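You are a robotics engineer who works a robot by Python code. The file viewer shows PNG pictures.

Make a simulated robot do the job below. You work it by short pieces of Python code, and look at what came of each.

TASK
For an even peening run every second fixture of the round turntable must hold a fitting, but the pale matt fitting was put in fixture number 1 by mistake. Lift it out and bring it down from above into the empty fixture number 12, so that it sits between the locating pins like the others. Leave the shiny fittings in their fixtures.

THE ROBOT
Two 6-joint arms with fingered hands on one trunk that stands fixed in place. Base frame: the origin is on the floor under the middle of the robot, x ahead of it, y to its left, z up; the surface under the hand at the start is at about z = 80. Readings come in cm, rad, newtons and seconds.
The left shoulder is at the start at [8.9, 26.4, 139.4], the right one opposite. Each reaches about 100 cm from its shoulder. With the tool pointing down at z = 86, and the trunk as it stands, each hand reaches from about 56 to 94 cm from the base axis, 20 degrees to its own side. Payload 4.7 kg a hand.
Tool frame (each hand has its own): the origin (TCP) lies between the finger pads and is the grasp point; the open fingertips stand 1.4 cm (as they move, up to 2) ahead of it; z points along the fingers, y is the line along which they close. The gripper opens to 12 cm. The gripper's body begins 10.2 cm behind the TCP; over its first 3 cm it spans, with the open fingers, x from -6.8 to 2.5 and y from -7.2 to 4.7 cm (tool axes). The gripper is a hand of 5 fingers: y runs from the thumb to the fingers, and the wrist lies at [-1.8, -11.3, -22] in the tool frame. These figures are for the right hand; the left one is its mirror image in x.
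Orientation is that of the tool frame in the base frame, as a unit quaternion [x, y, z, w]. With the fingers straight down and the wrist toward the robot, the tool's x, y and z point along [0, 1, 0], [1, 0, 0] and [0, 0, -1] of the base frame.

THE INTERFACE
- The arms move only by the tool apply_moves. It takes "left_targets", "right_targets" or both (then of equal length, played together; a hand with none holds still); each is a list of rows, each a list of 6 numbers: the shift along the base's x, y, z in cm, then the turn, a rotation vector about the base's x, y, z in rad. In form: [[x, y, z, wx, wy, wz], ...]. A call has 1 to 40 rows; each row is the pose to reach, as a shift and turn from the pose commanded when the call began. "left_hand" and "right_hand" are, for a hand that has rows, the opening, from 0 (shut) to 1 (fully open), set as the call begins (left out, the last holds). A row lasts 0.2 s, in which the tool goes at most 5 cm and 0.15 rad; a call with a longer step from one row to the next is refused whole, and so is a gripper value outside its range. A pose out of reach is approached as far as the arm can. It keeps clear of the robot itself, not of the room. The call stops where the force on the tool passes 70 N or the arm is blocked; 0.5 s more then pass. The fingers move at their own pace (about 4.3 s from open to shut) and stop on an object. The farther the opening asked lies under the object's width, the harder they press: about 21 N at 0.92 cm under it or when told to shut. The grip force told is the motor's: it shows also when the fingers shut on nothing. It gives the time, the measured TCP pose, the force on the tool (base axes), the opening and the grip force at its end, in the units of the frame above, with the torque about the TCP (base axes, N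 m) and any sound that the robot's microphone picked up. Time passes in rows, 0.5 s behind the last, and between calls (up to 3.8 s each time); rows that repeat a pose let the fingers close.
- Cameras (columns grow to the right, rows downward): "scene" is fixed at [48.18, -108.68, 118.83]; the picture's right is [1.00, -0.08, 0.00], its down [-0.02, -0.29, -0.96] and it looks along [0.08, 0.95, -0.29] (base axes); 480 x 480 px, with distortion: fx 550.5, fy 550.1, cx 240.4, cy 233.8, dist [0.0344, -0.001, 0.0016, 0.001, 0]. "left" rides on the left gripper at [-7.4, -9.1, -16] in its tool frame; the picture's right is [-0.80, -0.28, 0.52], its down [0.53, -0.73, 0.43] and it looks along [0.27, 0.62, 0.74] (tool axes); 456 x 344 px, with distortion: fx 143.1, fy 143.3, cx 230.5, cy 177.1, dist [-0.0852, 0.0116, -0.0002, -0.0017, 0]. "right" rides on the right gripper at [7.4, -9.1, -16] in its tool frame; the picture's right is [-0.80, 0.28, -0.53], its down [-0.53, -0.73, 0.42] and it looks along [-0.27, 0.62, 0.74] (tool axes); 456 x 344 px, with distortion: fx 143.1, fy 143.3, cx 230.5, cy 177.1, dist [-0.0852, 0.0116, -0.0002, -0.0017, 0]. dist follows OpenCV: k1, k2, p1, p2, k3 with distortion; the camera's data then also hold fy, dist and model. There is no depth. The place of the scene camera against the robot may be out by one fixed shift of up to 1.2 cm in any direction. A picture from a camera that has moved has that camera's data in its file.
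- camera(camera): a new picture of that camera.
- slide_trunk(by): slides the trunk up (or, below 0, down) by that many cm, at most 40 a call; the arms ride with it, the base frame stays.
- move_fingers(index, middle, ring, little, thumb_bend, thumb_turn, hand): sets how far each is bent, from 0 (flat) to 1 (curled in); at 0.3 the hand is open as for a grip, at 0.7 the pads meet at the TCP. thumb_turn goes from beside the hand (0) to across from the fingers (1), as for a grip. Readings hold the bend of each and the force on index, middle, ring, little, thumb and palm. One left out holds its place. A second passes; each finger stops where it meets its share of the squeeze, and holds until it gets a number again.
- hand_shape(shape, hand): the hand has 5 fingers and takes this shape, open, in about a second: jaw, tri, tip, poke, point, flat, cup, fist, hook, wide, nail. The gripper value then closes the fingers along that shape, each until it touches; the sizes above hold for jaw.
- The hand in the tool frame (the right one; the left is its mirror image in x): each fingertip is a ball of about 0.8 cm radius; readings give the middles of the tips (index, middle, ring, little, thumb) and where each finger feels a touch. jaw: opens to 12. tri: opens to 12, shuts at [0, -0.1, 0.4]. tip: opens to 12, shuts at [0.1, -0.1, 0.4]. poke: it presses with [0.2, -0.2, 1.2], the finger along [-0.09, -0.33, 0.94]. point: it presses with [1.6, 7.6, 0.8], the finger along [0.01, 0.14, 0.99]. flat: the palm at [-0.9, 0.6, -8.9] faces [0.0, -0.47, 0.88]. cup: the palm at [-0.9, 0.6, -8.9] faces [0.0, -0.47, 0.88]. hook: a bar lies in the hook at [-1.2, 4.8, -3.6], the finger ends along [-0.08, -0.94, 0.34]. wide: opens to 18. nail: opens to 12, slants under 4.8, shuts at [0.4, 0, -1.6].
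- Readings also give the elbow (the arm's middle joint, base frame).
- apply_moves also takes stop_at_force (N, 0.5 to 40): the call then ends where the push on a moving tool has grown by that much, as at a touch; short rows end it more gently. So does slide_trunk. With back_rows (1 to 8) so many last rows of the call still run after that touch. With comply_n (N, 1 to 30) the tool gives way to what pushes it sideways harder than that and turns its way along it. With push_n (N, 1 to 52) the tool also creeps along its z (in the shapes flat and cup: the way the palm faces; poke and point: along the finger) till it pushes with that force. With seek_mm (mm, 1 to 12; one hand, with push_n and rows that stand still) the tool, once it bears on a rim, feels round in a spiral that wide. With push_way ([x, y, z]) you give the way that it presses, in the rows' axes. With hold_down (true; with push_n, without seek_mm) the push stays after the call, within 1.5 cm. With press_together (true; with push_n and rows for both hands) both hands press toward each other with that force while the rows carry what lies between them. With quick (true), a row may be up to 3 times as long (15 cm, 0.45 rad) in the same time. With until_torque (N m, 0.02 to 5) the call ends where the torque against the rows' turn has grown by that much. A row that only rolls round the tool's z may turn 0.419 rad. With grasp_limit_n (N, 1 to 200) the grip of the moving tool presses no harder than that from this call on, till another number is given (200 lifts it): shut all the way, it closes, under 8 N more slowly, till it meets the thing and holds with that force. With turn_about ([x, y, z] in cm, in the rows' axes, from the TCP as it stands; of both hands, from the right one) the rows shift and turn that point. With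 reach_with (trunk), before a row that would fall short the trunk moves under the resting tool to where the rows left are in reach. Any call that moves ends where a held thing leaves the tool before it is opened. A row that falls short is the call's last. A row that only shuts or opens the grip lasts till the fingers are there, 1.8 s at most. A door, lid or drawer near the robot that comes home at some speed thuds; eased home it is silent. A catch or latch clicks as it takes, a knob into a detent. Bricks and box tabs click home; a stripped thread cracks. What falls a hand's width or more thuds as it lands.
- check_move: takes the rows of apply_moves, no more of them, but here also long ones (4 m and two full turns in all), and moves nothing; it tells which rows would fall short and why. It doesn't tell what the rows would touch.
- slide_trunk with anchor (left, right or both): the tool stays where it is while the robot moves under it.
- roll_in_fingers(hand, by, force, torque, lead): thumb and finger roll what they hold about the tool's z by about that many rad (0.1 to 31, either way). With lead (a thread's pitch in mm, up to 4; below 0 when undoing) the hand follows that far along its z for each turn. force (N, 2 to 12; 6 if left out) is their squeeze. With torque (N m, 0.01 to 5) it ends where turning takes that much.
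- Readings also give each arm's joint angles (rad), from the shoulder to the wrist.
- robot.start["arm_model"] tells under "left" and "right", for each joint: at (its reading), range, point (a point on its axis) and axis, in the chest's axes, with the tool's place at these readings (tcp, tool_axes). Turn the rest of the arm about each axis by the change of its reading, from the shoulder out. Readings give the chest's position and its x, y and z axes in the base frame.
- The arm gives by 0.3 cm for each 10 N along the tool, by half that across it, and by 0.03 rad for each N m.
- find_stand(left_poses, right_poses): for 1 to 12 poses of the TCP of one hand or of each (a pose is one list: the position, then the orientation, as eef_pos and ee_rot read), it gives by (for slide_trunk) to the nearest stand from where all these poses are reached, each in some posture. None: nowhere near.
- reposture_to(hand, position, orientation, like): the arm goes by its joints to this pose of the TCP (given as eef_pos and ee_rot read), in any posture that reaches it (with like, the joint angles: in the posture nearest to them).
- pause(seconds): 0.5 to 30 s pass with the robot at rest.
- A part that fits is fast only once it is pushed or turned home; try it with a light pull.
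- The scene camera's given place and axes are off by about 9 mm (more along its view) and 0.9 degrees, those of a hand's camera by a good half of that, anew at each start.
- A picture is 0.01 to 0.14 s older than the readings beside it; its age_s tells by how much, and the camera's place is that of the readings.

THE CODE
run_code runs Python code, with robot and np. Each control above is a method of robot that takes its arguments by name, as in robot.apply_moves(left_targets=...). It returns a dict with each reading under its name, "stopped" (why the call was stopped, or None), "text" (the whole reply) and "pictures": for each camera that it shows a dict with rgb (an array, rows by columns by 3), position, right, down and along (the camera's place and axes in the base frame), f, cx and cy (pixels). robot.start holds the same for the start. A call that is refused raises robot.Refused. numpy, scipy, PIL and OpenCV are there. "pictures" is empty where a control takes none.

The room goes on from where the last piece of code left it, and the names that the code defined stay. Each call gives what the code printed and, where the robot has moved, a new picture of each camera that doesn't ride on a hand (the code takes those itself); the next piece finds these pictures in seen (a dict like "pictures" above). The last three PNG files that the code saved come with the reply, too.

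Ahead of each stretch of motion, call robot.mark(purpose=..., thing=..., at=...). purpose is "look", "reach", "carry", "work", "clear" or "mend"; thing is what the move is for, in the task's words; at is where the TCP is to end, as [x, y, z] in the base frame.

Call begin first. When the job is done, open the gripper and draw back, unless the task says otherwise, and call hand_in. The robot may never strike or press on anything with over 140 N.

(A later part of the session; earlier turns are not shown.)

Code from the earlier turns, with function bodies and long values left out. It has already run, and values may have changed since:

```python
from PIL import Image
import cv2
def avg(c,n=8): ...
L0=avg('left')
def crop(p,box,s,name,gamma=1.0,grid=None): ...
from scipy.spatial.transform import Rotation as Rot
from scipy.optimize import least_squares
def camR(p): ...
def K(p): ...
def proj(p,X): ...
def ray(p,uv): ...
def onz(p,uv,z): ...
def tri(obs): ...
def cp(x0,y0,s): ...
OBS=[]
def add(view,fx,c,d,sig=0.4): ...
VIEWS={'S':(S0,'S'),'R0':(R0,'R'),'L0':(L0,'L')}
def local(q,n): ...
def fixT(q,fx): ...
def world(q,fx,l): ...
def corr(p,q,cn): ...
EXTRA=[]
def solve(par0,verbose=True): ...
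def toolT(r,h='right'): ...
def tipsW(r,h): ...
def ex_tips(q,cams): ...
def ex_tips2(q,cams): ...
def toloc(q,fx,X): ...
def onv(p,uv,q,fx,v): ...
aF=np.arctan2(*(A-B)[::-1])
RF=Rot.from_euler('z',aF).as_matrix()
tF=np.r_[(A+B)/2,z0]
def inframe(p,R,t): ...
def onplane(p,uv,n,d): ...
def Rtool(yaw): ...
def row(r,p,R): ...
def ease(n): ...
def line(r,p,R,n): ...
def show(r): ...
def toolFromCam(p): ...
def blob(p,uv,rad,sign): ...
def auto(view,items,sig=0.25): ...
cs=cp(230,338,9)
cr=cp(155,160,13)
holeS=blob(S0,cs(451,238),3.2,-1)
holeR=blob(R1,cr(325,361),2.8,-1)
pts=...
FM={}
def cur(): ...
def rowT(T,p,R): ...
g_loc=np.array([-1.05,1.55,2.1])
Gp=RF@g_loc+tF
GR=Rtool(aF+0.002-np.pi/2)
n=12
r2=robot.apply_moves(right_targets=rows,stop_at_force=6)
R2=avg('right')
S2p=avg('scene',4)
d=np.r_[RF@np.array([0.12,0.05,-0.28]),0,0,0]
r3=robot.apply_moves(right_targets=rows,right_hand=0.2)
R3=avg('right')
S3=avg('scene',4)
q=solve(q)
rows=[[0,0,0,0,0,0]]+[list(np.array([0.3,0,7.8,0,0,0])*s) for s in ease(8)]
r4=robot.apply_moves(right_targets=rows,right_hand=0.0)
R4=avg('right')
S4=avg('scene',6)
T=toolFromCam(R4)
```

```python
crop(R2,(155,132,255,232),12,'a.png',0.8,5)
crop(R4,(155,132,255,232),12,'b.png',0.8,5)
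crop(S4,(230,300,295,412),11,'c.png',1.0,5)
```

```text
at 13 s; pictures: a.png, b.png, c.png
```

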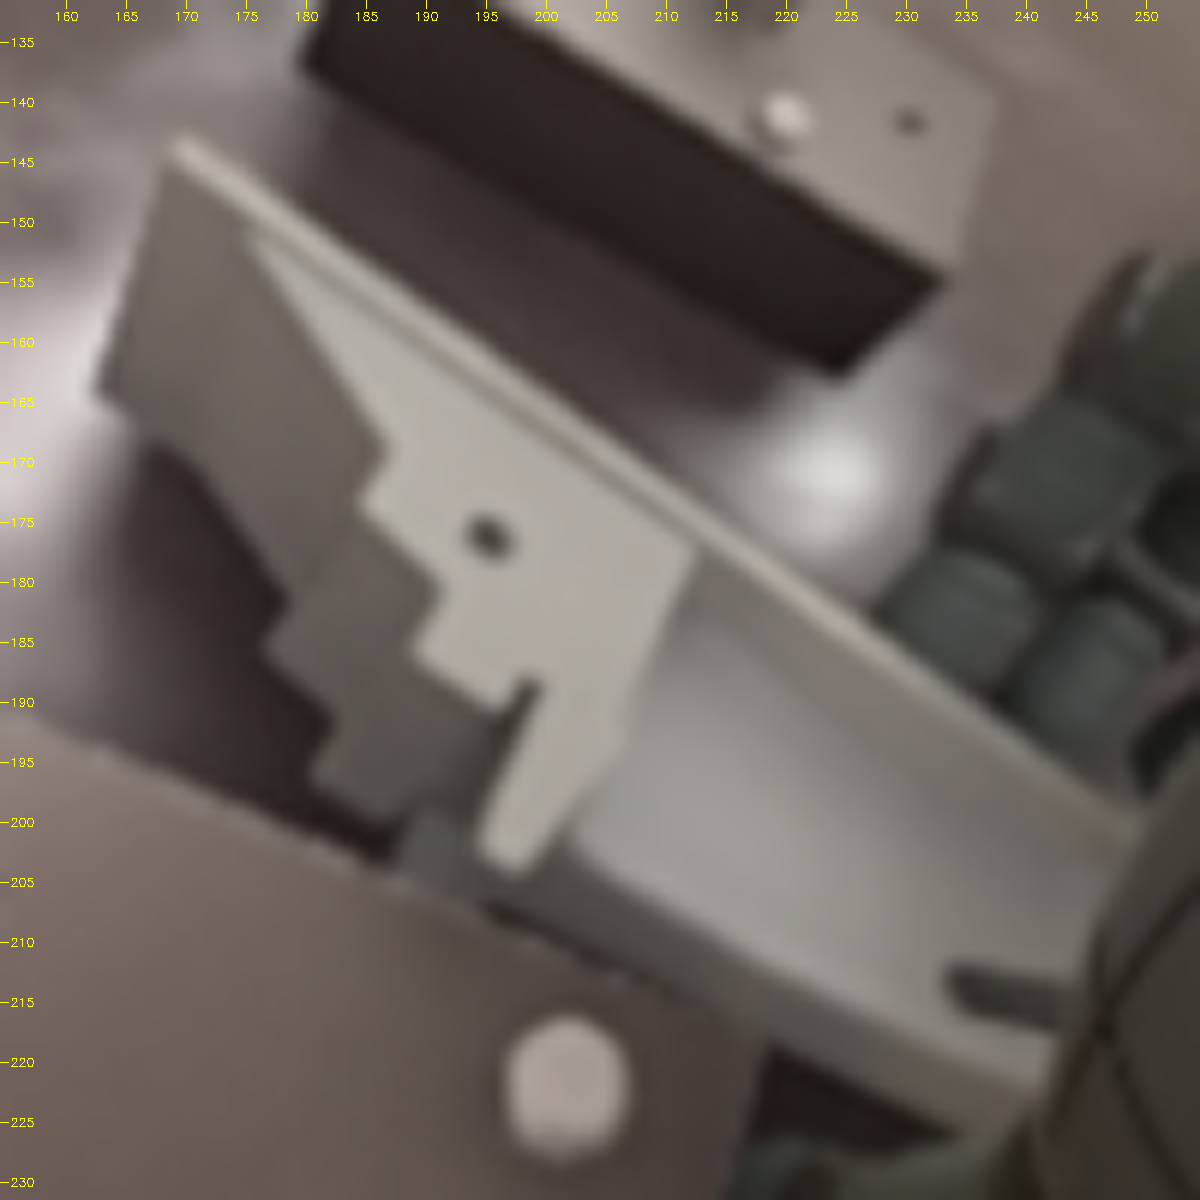

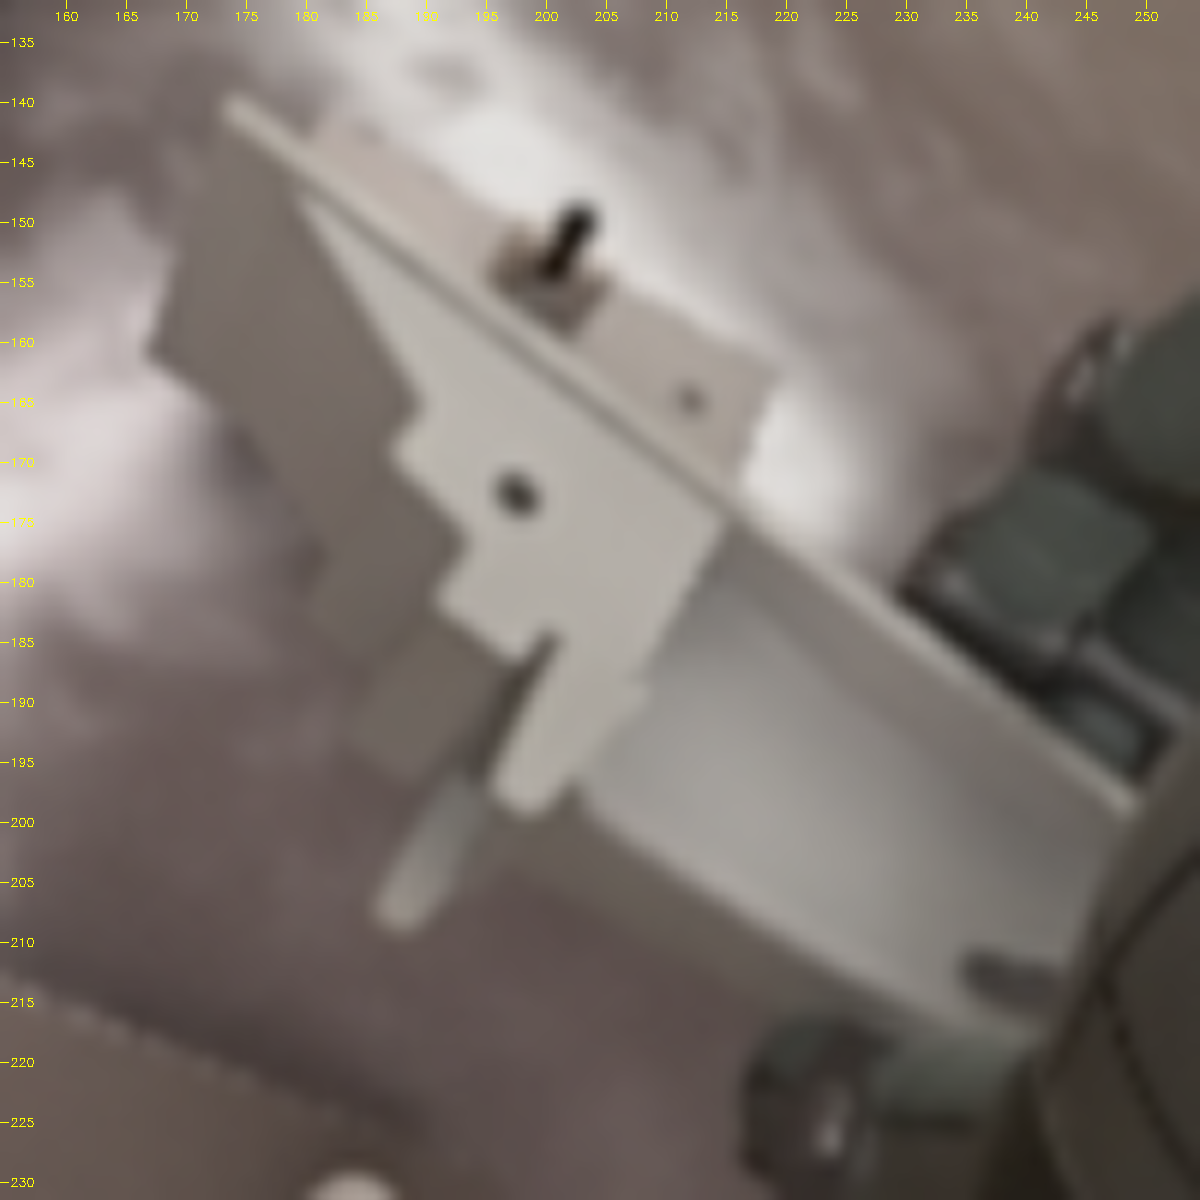

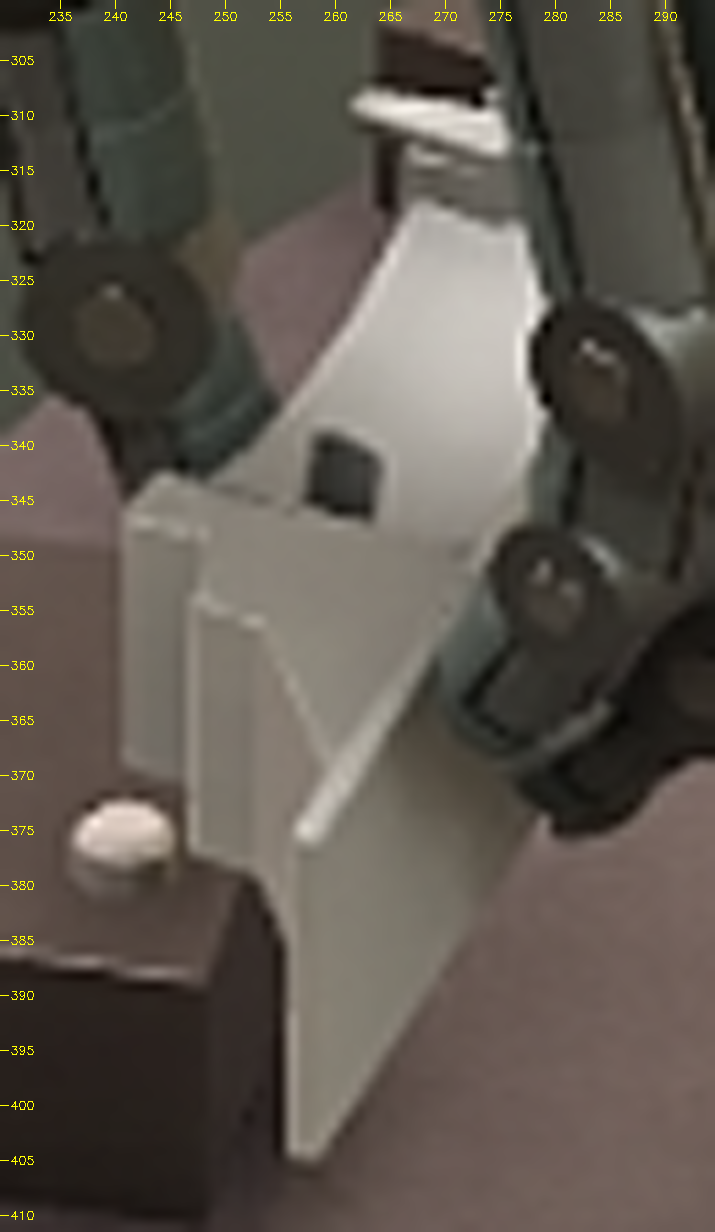

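```python
FOBS=[] # view,state,name,uv,sig
def fadd(view,state,c,d,sig=0.4):
    for k,v in d.items(): FOBS.append((view,state,k,np.array(c(*v)),sig))
fadd('S','T',cs,{k:v[0] for k,v in pts.items()}); fadd('R1','T',cr,{k:v[1] for k,v in pts.items()})
idc=lambda x,y:(x,y)
fadd('S','T',idc,dict(hole=holeS),0.2);fadd('R1','T',idc,dict(hole=holeR),0.2)
fadd('R1','T',cr,dict(Ab=(55,243))); fadd('S','T',cs,dict(Abo=(636,365)),0.8); fadd('S','T',cs,dict(n4b=(139,958),slot=(221,575)))
c2=cp(155,132,12)
fadd('R2','T',c2,dict(A=(174,142),Ab=(93,393),s1=(389,452),s2=(356,505),s3=(443,588),s4=(408,657),tipF=(238,226),ear=(499,868),pkfl=(701,549),edgefar=(571,843),slot=(942,996)))
fadd('R2','T',idc,dict(hole=blob(R2,c2(488,538),3.5,-1)),0.2)
fadd('R4','H4',c2,dict(A=(225,101),Ab=(141,357),s1=(423,406),s2=(388,458),s3=(469,541),s4=(432,605),tipF=(287,187),ear=(517,811),pkfl=(730,516),edgefar=(584,803),slot=(958,984)))
fadd('R4','H4',idc,dict(hole=blob(R4,c2(517,494),3.5,-1)),0.2)
c4=cp(230,300,11)
fadd('S4','H4',c4,dict(B=(304,842),Bb=(302,1163),ear=(352,103),lug1=(160,472),lug2=(126,519),n4=(193,600),n5=(262,621),n6=(335,770),edgefar=(420,203),lugb2=(123,764),n4b=(188,857),slot=(317,429)))
VIEWS['R4']=(R4,'R');VIEWS['S4']=(S4,'S')
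auto('R4',[(1,'hA',3.3),(1,'hB',3.3),(1,'hC',2.3),(1,'padO',6),(12,'hA',4),(12,'hB',4),(12,'padO',8),(12,'padI',3.5),(12,'hC',2.2),(12,'hD',2.2)])
OBS[:]=[o for o in OBS if o[:3]!=('R2',1,'padO')]
Q=dict(q); Q.update(FL=19.0,FhA=4.62,FhB=3.1)
FM['n4b']=RF@np.array([-6.07,2.4,0.7])+tF; FM['slot']=RF@np.array([-1.3,2.5,2.6])+tF
for k,X in FM.items():
    if k in('A','B'): continue
    for a,x in zip('uvz',(X-tF)@RF): Q['f'+k+a]=x
def setpose(Q,s,R,t):
    for k,x in zip(['x','y','z','a','b','c'],np.r_[t,Rot.from_matrix(R).as_euler('ZYX')]): Q[s+'_'+k]=x
def getpose(Q,s): return Rot.from_euler('ZYX',[Q[s+'_'+k] for k in 'abc']).as_matrix(),np.array([Q[s+'_'+k] for k in 'xyz'])
setpose(Q,'T',RF,tF);setpose(Q,'H4',RF,tF+[0.3,0,7.8])
def flocal(Q,n):
    L=Q['FL']/2
    sp=dict(A=(L,0,Q['FhA']),B=(-L,0,Q['FhB']),Ab=(L,0.15,0),Abo=(L,-0.15,0),Bb=(-L,0,0),Bbi=(-L,0.15,0),Bi=(-L,0.15,Q['FhB']),Ai=(L,0.15,Q['FhA']),Bo=(-L,-0.15,Q['FhB']),Bbo=(-L,-0.15,0))
    return np.array(sp[n]) if n in sp else np.array([Q['f'+n+a] for a in 'uvz'])
K6=['tx','ty','tz','rx','ry','rz']
def cam(Q,v):
    p,cn=VIEWS[v]; c=corr(p,Q,cn)
    return corr(c,Q,v+'_') if cn=='R' else c
def solve2(Q,free=None,verbose=True):
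    Q=dict(Q)
    for v,(p,cn) in VIEWS.items():
        if cn=='R':
            for k in K6: Q.setdefault(v+'_'+k,0.)
    keys=[k for k in Q if free is None or free(k)]
    def res(x,detail=False):
        q=dict(Q);q.update(zip(keys,x)); cams={v:cam(q,v) for v in VIEWS}; r=[]
        FT={fx:fixT(q,fx) for fx in set(o[1] for o in OBS)}; PT={s:getpose(q,s) for s in set(o[1] for o in FOBS)}
        for v in VIEWS:
            o1=[o for o in OBS if o[0]==v];o2=[o for o in FOBS if o[0]==v];o=o1+o2
            if not o: continue
            X=np.array([FT[b[1]][0]@local(q,b[2])+FT[b[1]][1] for b in o1]+[PT[b[1]][0]@flocal(q,b[2])+PT[b[1]][1] for b in o2])
            e=proj(cams[v],X)-np.array([b[3] for b in o])
            if detail:
                for b,ee in zip(o,e):
                    if np.abs(ee).max()>0.75: print(b[:3],ee)
            r+=list((e/np.array([b[4] for b in o])[:,None]).ravel())
            if VIEWS[v][1]=='R': r+=[q[v+'_'+k]/(0.07 if k[0]=='t' else 0.0025) for k in K6]
        for f in EXTRA: r+=list(f(q,cams))
        for cn,(st_,sr) in dict(S=(0.7,0.010),R=(0.3,0.006),L=(0.3,0.006)).items():
            r+=[q[cn+k]/(st_ if k[0]=='t' else sr) for k in K6]
        r+=[(q['T_z']-q['z0'])/0.03,q['T_b']/0.003,q['pv']/0.02]
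        return np.array(r)
    s=least_squares(res,[Q[k] for k in keys],loss='soft_l1',f_scale=2,x_scale='jac',max_nfev=15)
    Q.update(zip(keys,s.x))
    if verbose: print('cost',s.cost,len(s.fun),len(keys)); res(s.x,True)
    return Q
Q=solve2(Q); q=Q
print({k:round(float(v),3) for k,v in Q.items() if not k.startswith('f')})
def toolTrue(Q,v): return toolFromCam(corr(VIEWS[v][0],Q,v+'_'))
T4=toolTrue(Q,'R4'); Rh,th=getpose(Q,'H4')
R_tf=T4[0].T@Rh; t_tf=T4[0].T@(th-T4[1]); print(T4[1],R_tf,t_tf)
```

```text
R4 1 hA [175.875 262.997] [-0.341  0.558]
R4 1 hB [146.115 223.88 ] [-0.541  0.356]
R4 1 hC [212.126 164.974] [0.022 0.072]
R4 1 padO [183.785 233.741] [-0.338  0.647]
code12:15: RuntimeWarning: invalid value encountered in divide
  uv=uv+np.array([(w*X).sum(),(w*Y).sum()])/w.sum()
R4 12 hA [nan nan] [nan nan]
R4 12 hB [ 16.066 106.512] [-0.165  0.159]
R4 12 padO [ 40.76  134.384] [-0.299  0.124]
R4 12 padI [132.089 110.198] [-0.042  0.064]
R4 12 hC [146.454 117.267] [-0.125  0.063]
R4 12 hD [129.613  94.52 ] [0.083 0.162]
Traceback (most recent call last):
  File "code18", line 64, in <module>
    Q=solve2(Q); q=Q
  File "code18", line 60, in solve2
    s=least_squares(res,[Q[k] for k in keys],loss='soft_l1',f_scale=2,x_scale='jac',max_nfev=15)
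ValueError: Residuals are not finite in the initial point.
at 13 s; pictures: none, as the robot has not moved
```

```python
OBS[:]=[o for o in OBS if np.isfinite(o[3]).all()]
Q=solve2(Q); q=Q
print({k:round(float(v),3) for k,v in Q.items() if not k.startswith('f')})
def toolTrue(Q,v): return toolFromCam(corr(VIEWS[v][0],Q,v+'_'))
T4=toolTrue(Q,'R4'); Rh,th=getpose(Q,'H4')
R_tf=T4[0].T@Rh; t_tf=T4[0].T@(th-T4[1]); print(T4[1],R_tf,t_tf)
for k in FM:
    print(k,flocal(Q,k))
```

```text
cost 71.06577107208525 489 145
('R0', 12, 'iBip') [-0.81   0.469]
('L0', 11, 'oTip') [ 0.491 -0.794]
('R1', 12, 'oBop') [-0.409  0.779]
('R1', 12, 'oTim') [-0.812 -0.497]
('R2', 'T', 'slot') [-0.021  0.92 ]
('S4', 'H4', 'edgefar') [-0.944 -0.057]
{'cx': 95.707, 'cy': -60.125, 'z0': 79.922, 'phi': 2.307, 'h': 3.033, 'ouo': 49.146, 'oui': 42.223, 'ovp': 4.457, 'ovm': -4.402, 'iuo': 31.522, 'iui': 27.621, 'ivp': 4.382, 'ivm': -4.409, 'hA_u': 47.399, 'hA_v': 2.989, 'hB_u': 43.977, 'hB_v': -2.734, 'hC_u': 29.328, 'hC_v': 3.07, 'hD_u': 29.33, 'hD_v': -2.94, 'padO_u': 43.534, 'padO_v': 2.545, 'padO_z': 3.472, 'padI_u': 31.092, 'padI_v': 1.292, 'padI_z': 3.461, 'pOe_u': 48.245, 'pOs_u': 47.481, 'pIe_u': 28.273, 'pIs_u': 29.169, 'pv': -0.001, 'pg': 0.585, 'pz': 5.004, 'Stx': -0.658, 'Sty': -0.81, 'Stz': 0.561, 'Srx': -0.001, 'Sry': -0.017, 'Srz': 0.001, 'Rtx': 0.058, 'Rty': 0.168, 'Rtz': -0.057, 'Rrx': -0.003, 'Rry': 0.0, 'Rrz': 0.005, 'Ltx': -0.278, 'Lty': -0.303, 'Ltz': -0.244, 'Lrx': -0.005, 'Lry': -0.003, 'Lrz': 0.001, 'FL': 19.075, 'FhA': 4.637, 'FhB': 3.118, 'T_x': 57.784, 'T_y': -53.39, 'T_z': 79.912, 'T_a': 1.155, 'T_b': 0.0, 'T_c': -0.023, 'H4_x': 58.155, 'H4_y': -53.496, 'H4_z': 87.648, 'H4_a': 1.095, 'H4_b': 0.029, 'H4_c': -0.02, 'R0_tx': 0.025, 'R0_ty': 0.022, 'R0_tz': -0.004, 'R0_rx':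 0.0, 'R0_ry': -0.0, 'R0_rz': 0.001, 'R1_tx': 0.017, 'R1_ty': 0.03, 'R1_tz': -0.021, 'R1_rx': 0.0, 'R1_ry': -0.001, 'R1_rz': 0.0, 'R2_tx': -0.044, 'R2_ty': -0.026, 'R2_tz': -0.015, 'R2_rx': -0.0, 'R2_ry': 0.002, 'R2_rz': -0.002, 'R4_tx': 0.003, 'R4_ty': -0.017, 'R4_tz': 0.037, 'R4_rx': -0.001, 'R4_ry': 0.0, 'R4_rz': 0.001}
[ 56.291 -53.65   89.532] [[ 0.998  0.06   0.028]
 [ 0.06  -0.998 -0.019]
 [ 0.026  0.021 -0.999]] [0.897 1.645 1.881]
A [9.537 0.    4.637]
B [-9.537  0.     3.118]
s2 [6.354 1.992 4.216]
s4 [5.241 3.005 4.158]
s1 [6.408 1.257 4.175]
s3 [5.314 2.194 4.144]
tipF [8.674 0.148 4.253]
ear [3.625 4.273 4.156]
lug1 [-4.103  3.488  3.484]
lug2 [-5.018  3.459  3.424]
n4 [-6.101  2.382  3.259]
n5 [-6.16   1.686  3.263]
n6 [-8.243  0.197  3.078]
pkfl [3.243 0.163 3.934]
edgefar [3.041 3.403 3.377]
edgenear [-4.079  3.025  3.499]
lugb2 [-4.954  3.525  0.787]
hole [5.159 1.49  4.127]
n4b [-6.127  2.42   0.645]
slot [-1.498  2.733  2.887]
at 13 s; pictures: none, as the robot has not moved
```

```python
def toolFor(Q,l,roll=-0.01,R_tf=None,t_tf=None,pitch=0):
    Rf,tf=fixT(Q,12); Rw=Rf@Rot.from_euler('ZYX',[0,pitch,roll]).as_matrix(); tw=Rf@np.array(l)+tf
    Rt=Rw@R_tf.T; return Rt,tw-Rt@t_tf
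uc=(Q['pOe_u']+Q['pIe_u'])/2
Rg,tg=toolFor(Q,[uc,0,6.1],R_tf=R_tf,t_tf=t_tf)
d=rowT(T4,tg,Rg); print(tg,d)
n=18;rows=[]
for i,s in enumerate(ease(n)):
    x=d*s; f=(i+1)/n; g=np.clip((f-0.6)/0.4,0,1)
    x[2]=0.8*np.sin(np.pi*f)+d[2]*g*g*(3-2*g); rows.append(list(x))
rows+= [rows[-1]]*2
ck=robot.check_move(right_targets=rows);print(ck['text'])
if 'every row is in reach' in ck['text']:
    robot.mark(purpose='carry',thing='pale matt fitting to fixture number 12',at=[float(x) for x in tg-[0,0,3.05]])
    r5=robot.apply_moves(right_targets=rows); show(r5)
    R5=avg('right');S5=avg('scene');L5=avg('left')
    print(toolFromCam(R5)[1])
    crop(R5,(100,90,300,280),6,'a.png',0.8,10)
    crop(S5,(255,230,425,370),7,'b.png',0.8,10)
    crop(L5,(330,130,430,250),9,'c.png',0.8,10)
```

```text
[ 69.559 -33.597  87.892] [13.268 20.053 -1.64   0.029  0.014  1.212]
every row is in reach
right fingertips at the last pose, as now bent (base frame): [[70.5, -31.7, 87.4], [71.9, -33.1, 87.4], [73.2, -34.6, 87.8], [74.5, -36.0, 89.2], [67.6, -35.4, 87.6]]
stopped None
time_s: 17.3
right_eef_pos: [69.6, -33.79, 87.8]
right_ee_rot: [0.379, 0.925, 0.0, -0.018]
right_force: [-0.1, 0.3, -2.3]
right_mean force: [0.08, -0.26, -3.3]
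right_torque: [-0.01, -0.02, 0.01]
right_grip_width: 2.77
right_grasp_force: 21.3
right_shape: jaw
right_bend: [0.61, 0.62, 0.62, 0.64, 0.59, 1.0]
right_finger forces: [10.0, 5.2, 3.4, 1.4, 19.6, 0.1]
right_fingertips: [[0.69, 2.22, 0.5], [-1.41, 2.16, 0.43], [-3.22, 2.1, 0.05], [-5.08, 2.0, -1.44], [0.04, -2.47, 0.33]]
right_touch: [[0.7, 1.62, 0.48], [-1.16, 1.49, 0.37], [-3.23, 1.52, 0.1], [-5.03, 1.39, -1.48], [0.01, -1.9, 0.27]]
right_joint angles: [0.483, 0.438, 0.0, 1.307, 0.887, -1.342, -0.752]
right_elbow: [30.59, -42.82, 105.89]
right joints allow a turn about the tool's z of: [3.316, -1.047]
[ 69.65  -33.803  87.898]
at 17 s; pictures: scene, a.png, b.png, c.png
```

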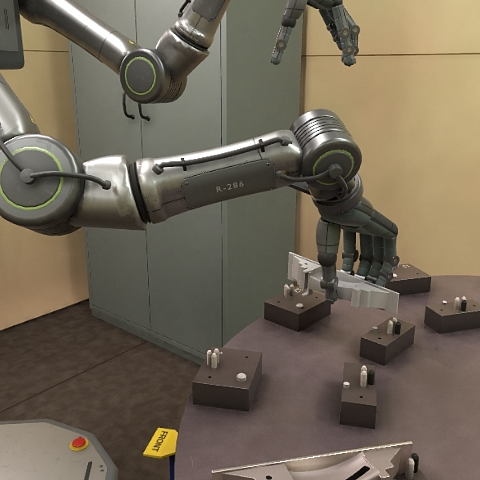

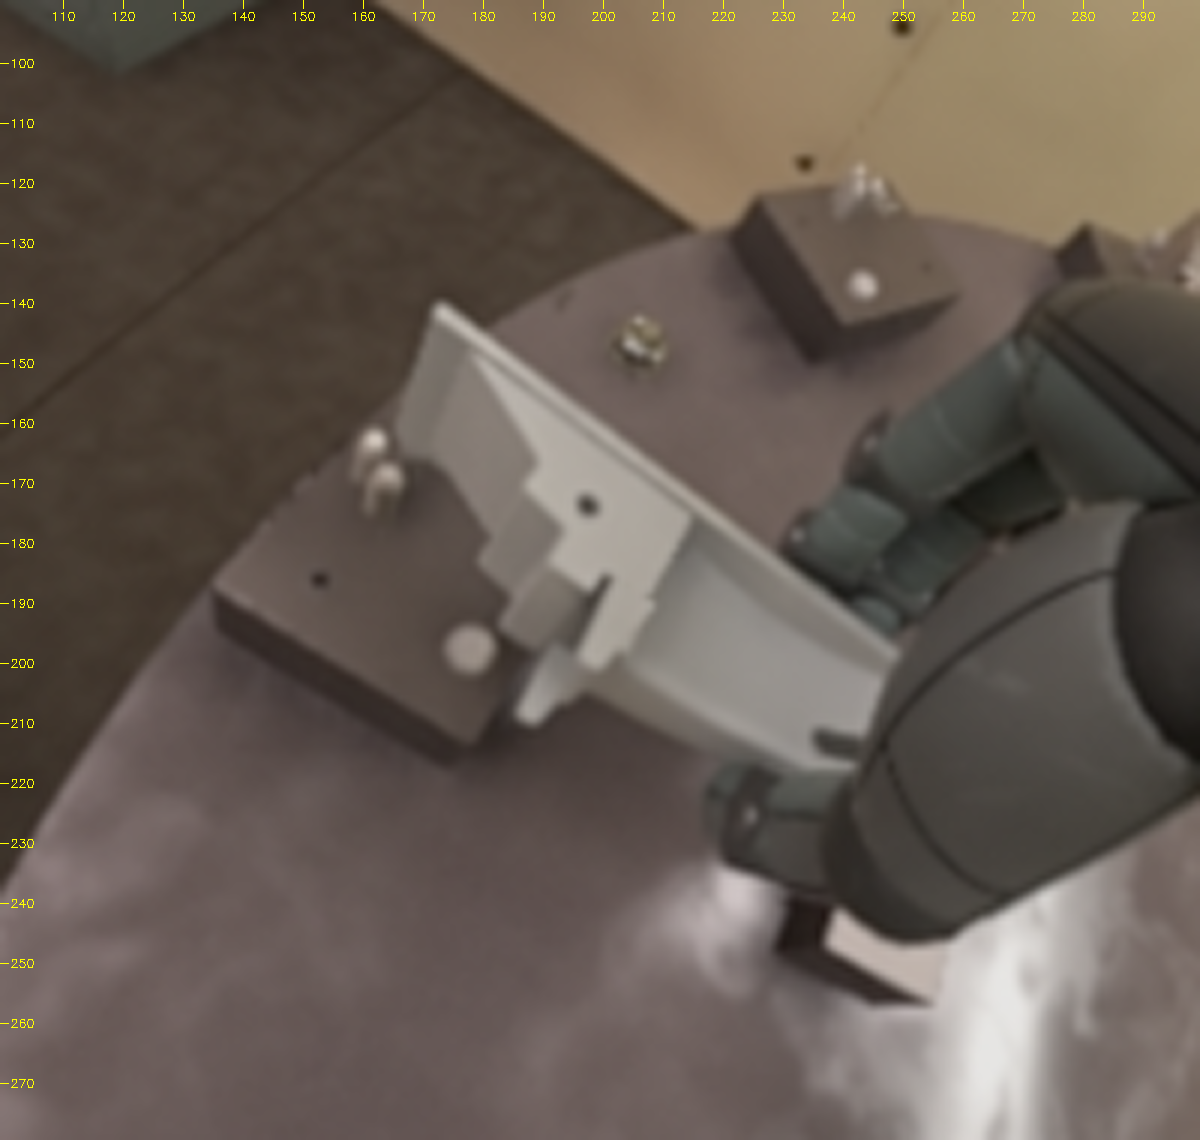

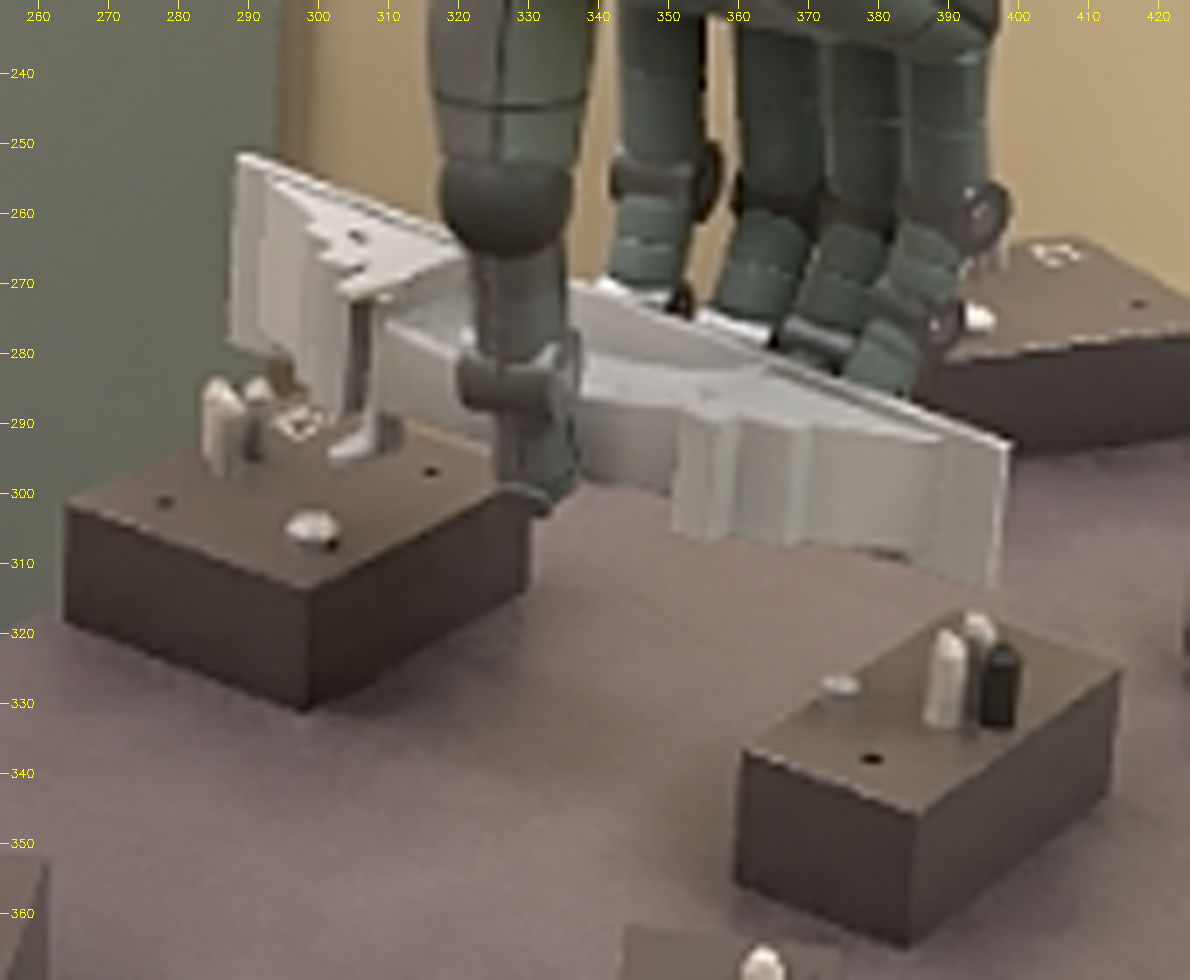

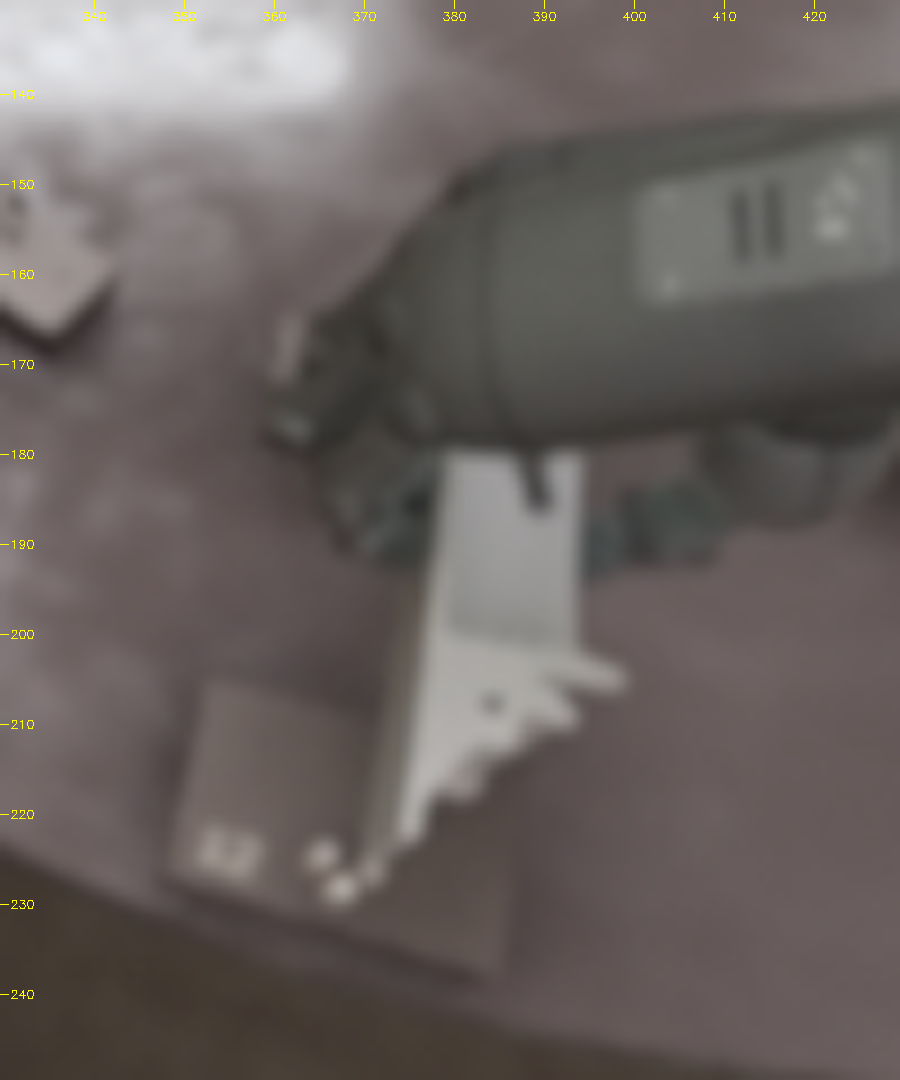

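```python
crop(R5,(145,132,255,232),11,'a.png',0.8,5)
crop(S5,(275,245,335,310),17,'b.png',0.9,5)
crop(S5,(345,275,410,342),17,'c.png',1.0,5)
```

```text
at 17 s; pictures: a.png, b.png, c.png
```

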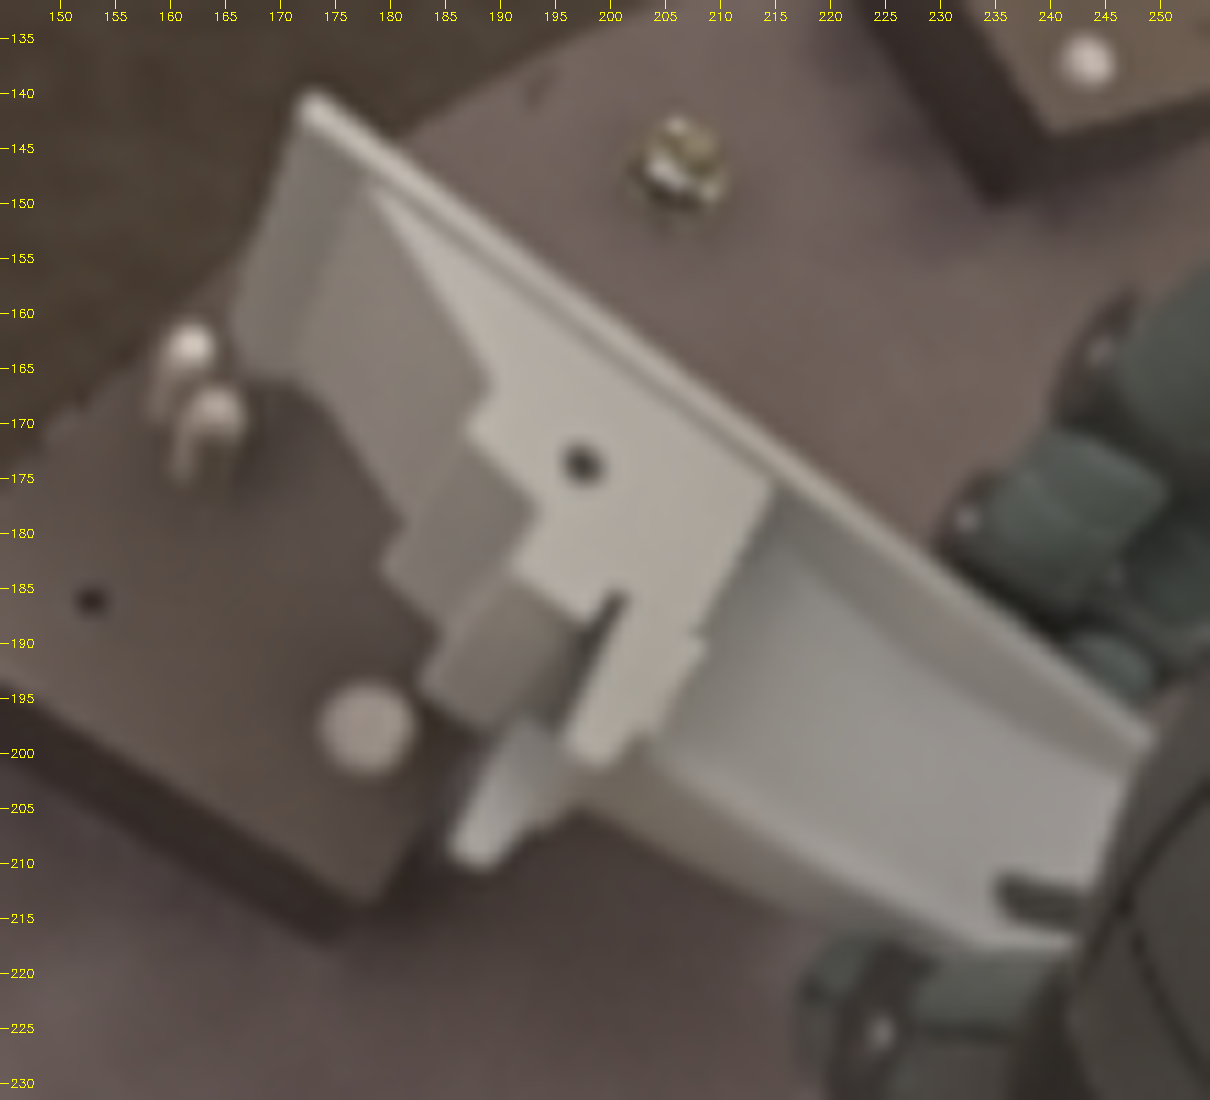

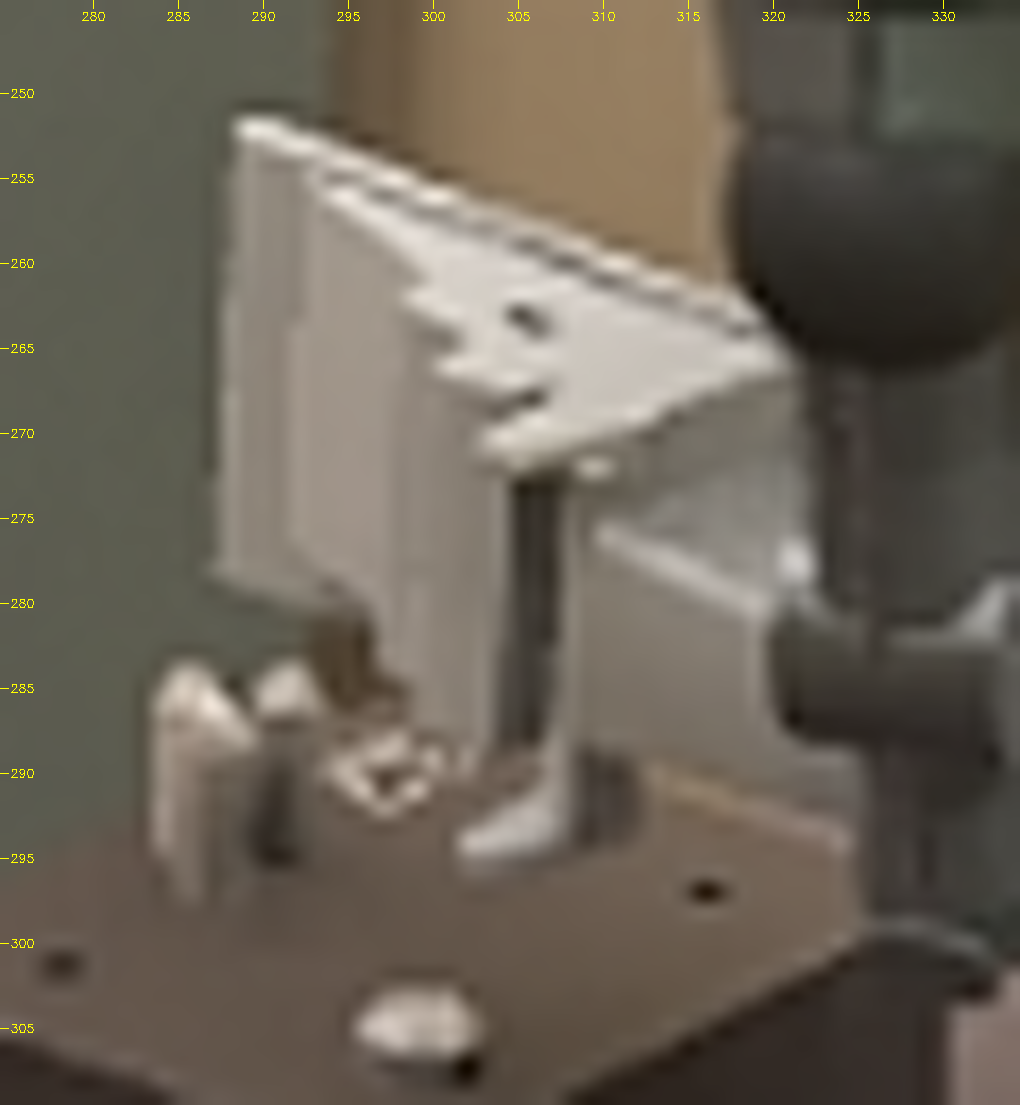

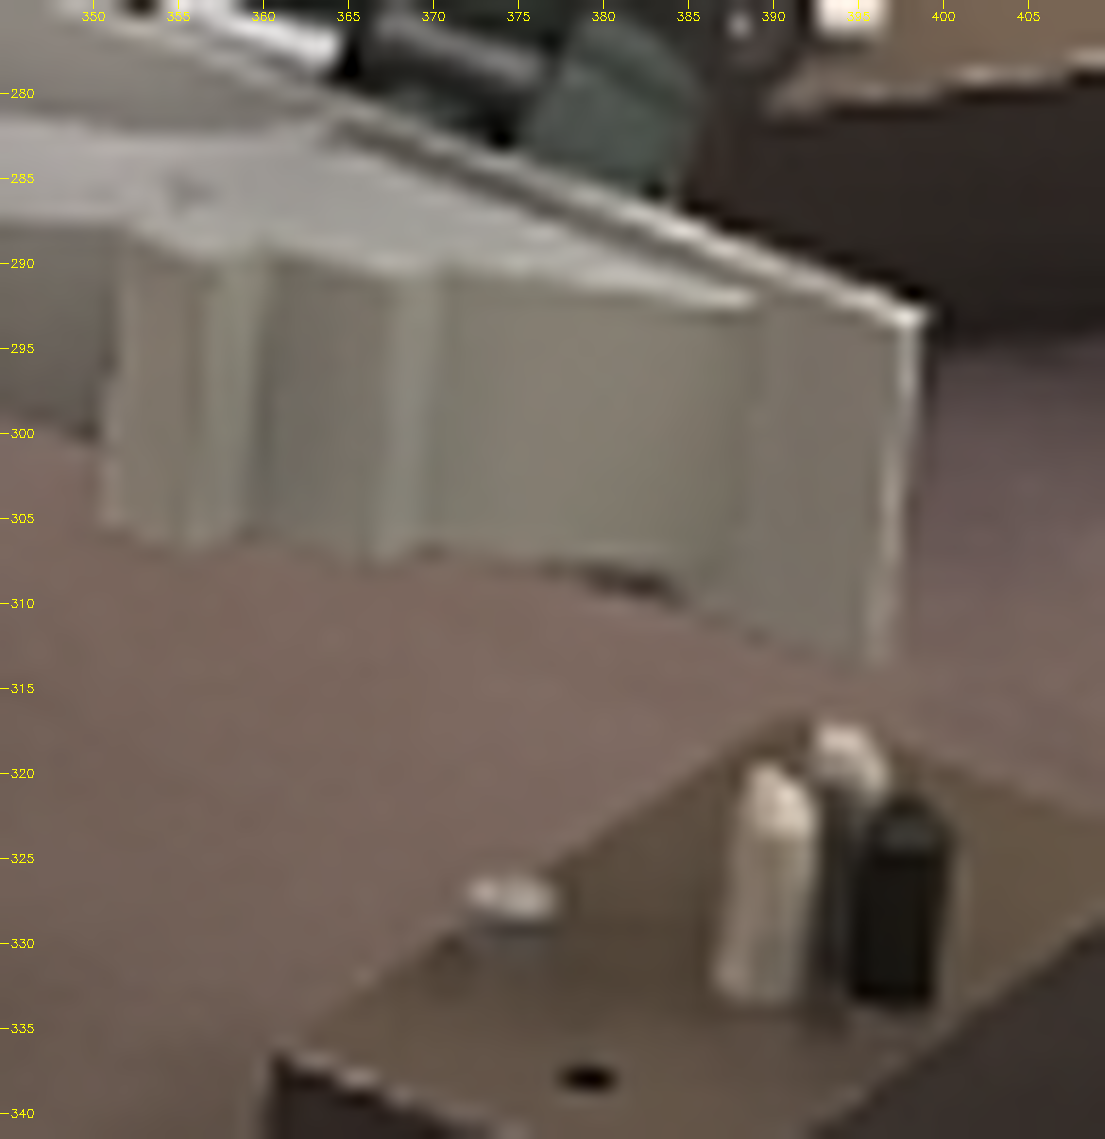

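```python
VIEWS['R5']=(R5,'R');VIEWS['S5']=(S5,'S');VIEWS['L5']=(L5,'L')
print(L5['position']-L0['position'])
auto('R5',[(12,'hA',3.2),(12,'padO',5.5),(11,'padO',3.5),(11,'hB',2)])
c5=cp(145,132,11)
add('R5',12,c5,dict(pOec=(190,346),pOpc=(216,413),oBip=(333,946),oTip=(372,909)),0.5)
add('R5',11,c5,dict(oBip=(991,211),oTip=(1053,136)),0.5)
add('R5',12,cp(100,90,6),dict(oTop=(210,583),oBop=(215,626),iBop=(775,950),iTop=(824,945),iTip=(936,1005),iBip=(874,1004)),0.5)
fadd('R5','H5',c5,dict(A=(303,102),Ab=(227,336),s1=(494,384),s2=(463,433),s3=(540,512),s4=(507,570),tipF=(361,183),ear=(587,762),pkfl=(777,480),slot=(992,889)))
fadd('R5','H5',idc,dict(hole=blob(R5,c5(582,465),3.5,-1)),0.2)
fadd('S5','H5',cp(275,245,17),dict(Ai=(232,126),Ab=(212,578),hole=(527,319),s2=(402,299),s4=(433,369),ear=(488,457),pkfl=(790,357)))
fadd('S5','H5',cp(345,275,17),dict(B=(915,317),Bb=(876,672),lug1=(120,242),lug2=(210,262),n4=(400,277),n5=(447,265),n6=(775,306),lugb2=(195,553),n4b=(378,565)))
fadd('L5','H5',idc,dict(hole=blob(L5,cp(330,130,9)(492,704),2.3,-1)),0.4)
fadd('L5','H5',cp(330,130,9),dict(A=(408,842),ear=(629,682)),0.7)
add('L5',12,cp(330,130,9),dict(pOmc=(323,856),pOec=(341,889)),0.4)
T5=toolFromCam(R5); setpose(Q,'H5',T5[0]@R_tf,T5[0]@t_tf+T5[1])
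def report(Q,s):
    R,t=getpose(Q,s);Rf,tf=fixT(Q,12);uc=(Q['pOe_u']+Q['pIe_u'])/2
    print(s,'centre',(t-tf)@Rf-[uc,0,0],'ypr',Rot.from_matrix(Rf.T@R).as_euler('ZYX'))
    for n,x in [('outer',[Q['FL']/2,0,0]),('inner',[-Q['FL']/2,0,0])]: print(n,(R@x+t-tf)@Rf)
    print('pins',Q['pOe_u'],Q['pIe_u'],Q['pv'],Q['FL'])
report(Q,'H5')
Q=solve2(Q);q=Q
report(Q,'H5')
print({k:round(float(v),3) for k,v in Q.items() if k.startswith(('R','T_'))})
T5=toolTrue(Q,'R5'); Rh,th=getpose(Q,'H5')
print(T5[0].T@Rh,T5[0].T@(th-T5[1]))
```

```text
[ 0.04 -0.05 -0.03]
R5 12 hA [152.904 186.14 ] [0.264 0.366]
R5 12 padO [177.946 197.598] [-0.042  0.67 ]
R5 11 padO [243.616 137.004] [-0.031  0.146]
R5 11 hB [253.951 134.116] [0.152 0.18 ]
H5 centre [-0.209  0.075  6.104] ypr [-0.002 -0.004 -0.006]
outer [47.587  0.056  6.143]
inner [28.513  0.095  6.066]
pins 48.24522771441863 28.273469928167206 -0.000711667954805559 19.07483064806124
cost 95.51695620325746 591 157
('S', 'T', 's3') [-0.812  0.336]
('S', 'T', 'pkfl') [ 0.774 -0.434]
('S', 'T', 'slot') [ 0.948 -0.397]
('R0', 12, 'iBip') [-0.813  0.456]
('L0', 11, 'oTip') [ 0.468 -0.805]
('R1', 12, 'oBop') [-0.624  0.763]
('R1', 12, 'oTim') [-0.804 -0.535]
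('S4', 'H4', 'edgefar') [-0.951 -0.049]
('S4', 'H4', 'slot') [1.052 0.014]
('R5', 'H5', 'slot') [-0.203  1.352]
H5 centre [-0.05   0.001  5.998] ypr [ 0.026 -0.02  -0.015]
outer [47.737  0.247  6.185]
inner [28.71  -0.245  5.811]
pins 48.27289264025867 28.27355794316583 -0.0006807016219496733 19.036897043382336
{'Rtx': 0.039, 'Rty': 0.156, 'Rtz': -0.034, 'Rrx': -0.003, 'Rry': -0.0, 'Rrz': 0.004, 'T_x': 57.816, 'T_y': -53.37, 'T_z': 79.874, 'T_a': 1.154, 'T_b': -0.0, 'T_c': -0.022, 'R0_tx': 0.032, 'R0_ty': 0.032, 'R0_tz': -0.01, 'R0_rx': 0.0, 'R0_ry': -0.0, 'R0_rz': 0.001, 'R1_tx': 0.025, 'R1_ty': 0.04, 'R1_tz': -0.014, 'R1_rx': 0.0, 'R1_ry': -0.001, 'R1_rz': 0.0, 'R2_tx': -0.032, 'R2_ty': -0.022, 'R2_tz': -0.015, 'R2_rx': -0.0, 'R2_ry': 0.002, 'R2_rz': -0.001, 'R4_tx': 0.013, 'R4_ty': -0.018, 'R4_tz': 0.032, 'R4_rx': -0.001, 'R4_ry': 0.0, 'R4_rz': 0.002, 'R5_tx': -0.036, 'R5_ty': -0.022, 'R5_tz': 0.006, 'R5_rx': 0.0, 'R5_ry': -0.001, 'R5_rz': -0.001}
[[ 0.999  0.031  0.012]
 [ 0.031 -0.999 -0.028]
 [ 0.011  0.028 -1.   ]] [1.001 1.74  2.004]
at 17 s; pictures: none, as the robot has not moved
```

```python
def strip(p,pc,X0,X1,n=200,w=6,ss=8):
    X=np.array(X0)+np.linspace(0,1,n)[:,None]*(np.array(X1)-np.array(X0))
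    U=proj(pc,X); t=np.gradient(U,axis=0); t/=np.linalg.norm(t,axis=1)[:,None]; N=np.c_[-t[:,1],t[:,0]]
    o=np.arange(-w*ss,w*ss+1)/ss
    G=U[None]+o[:,None,None]*N[None]
    I=cv2.remap(p['rgb'].astype(np.float32),G[...,0].astype(np.float32),G[...,1].astype(np.float32),cv2.INTER_CUBIC)
    return I,U,N,o
def strips(lst,name):
    ims=[]
    for v,s in lst:
        R,t=getpose(Q,s); I,U,N,o=strip(VIEWS[v][0],cam(Q,v),R@flocal(Q,'A')+t,R@flocal(Q,'B')+t,n=1000,ss=12)
        I=np.clip(I*1.15,0,255).astype(np.uint8).copy(); I[len(o)//2,::6]=(255,0,0); cv2.putText(I,v,(5,15),0,0.5,(255,255,0),1)
        for x in range(0,1000,100): I[:6,x]=(255,255,0)
        ims.append(I)
    Image.fromarray(np.vstack(ims)).save(name)
strips([('S','T'),('R1','T'),('R2','T'),('R4','H4'),('R5','H5'),('S5','H5'),('L5','H5')],'a.png')
```

```text
at 17 s; pictures: a.png
```

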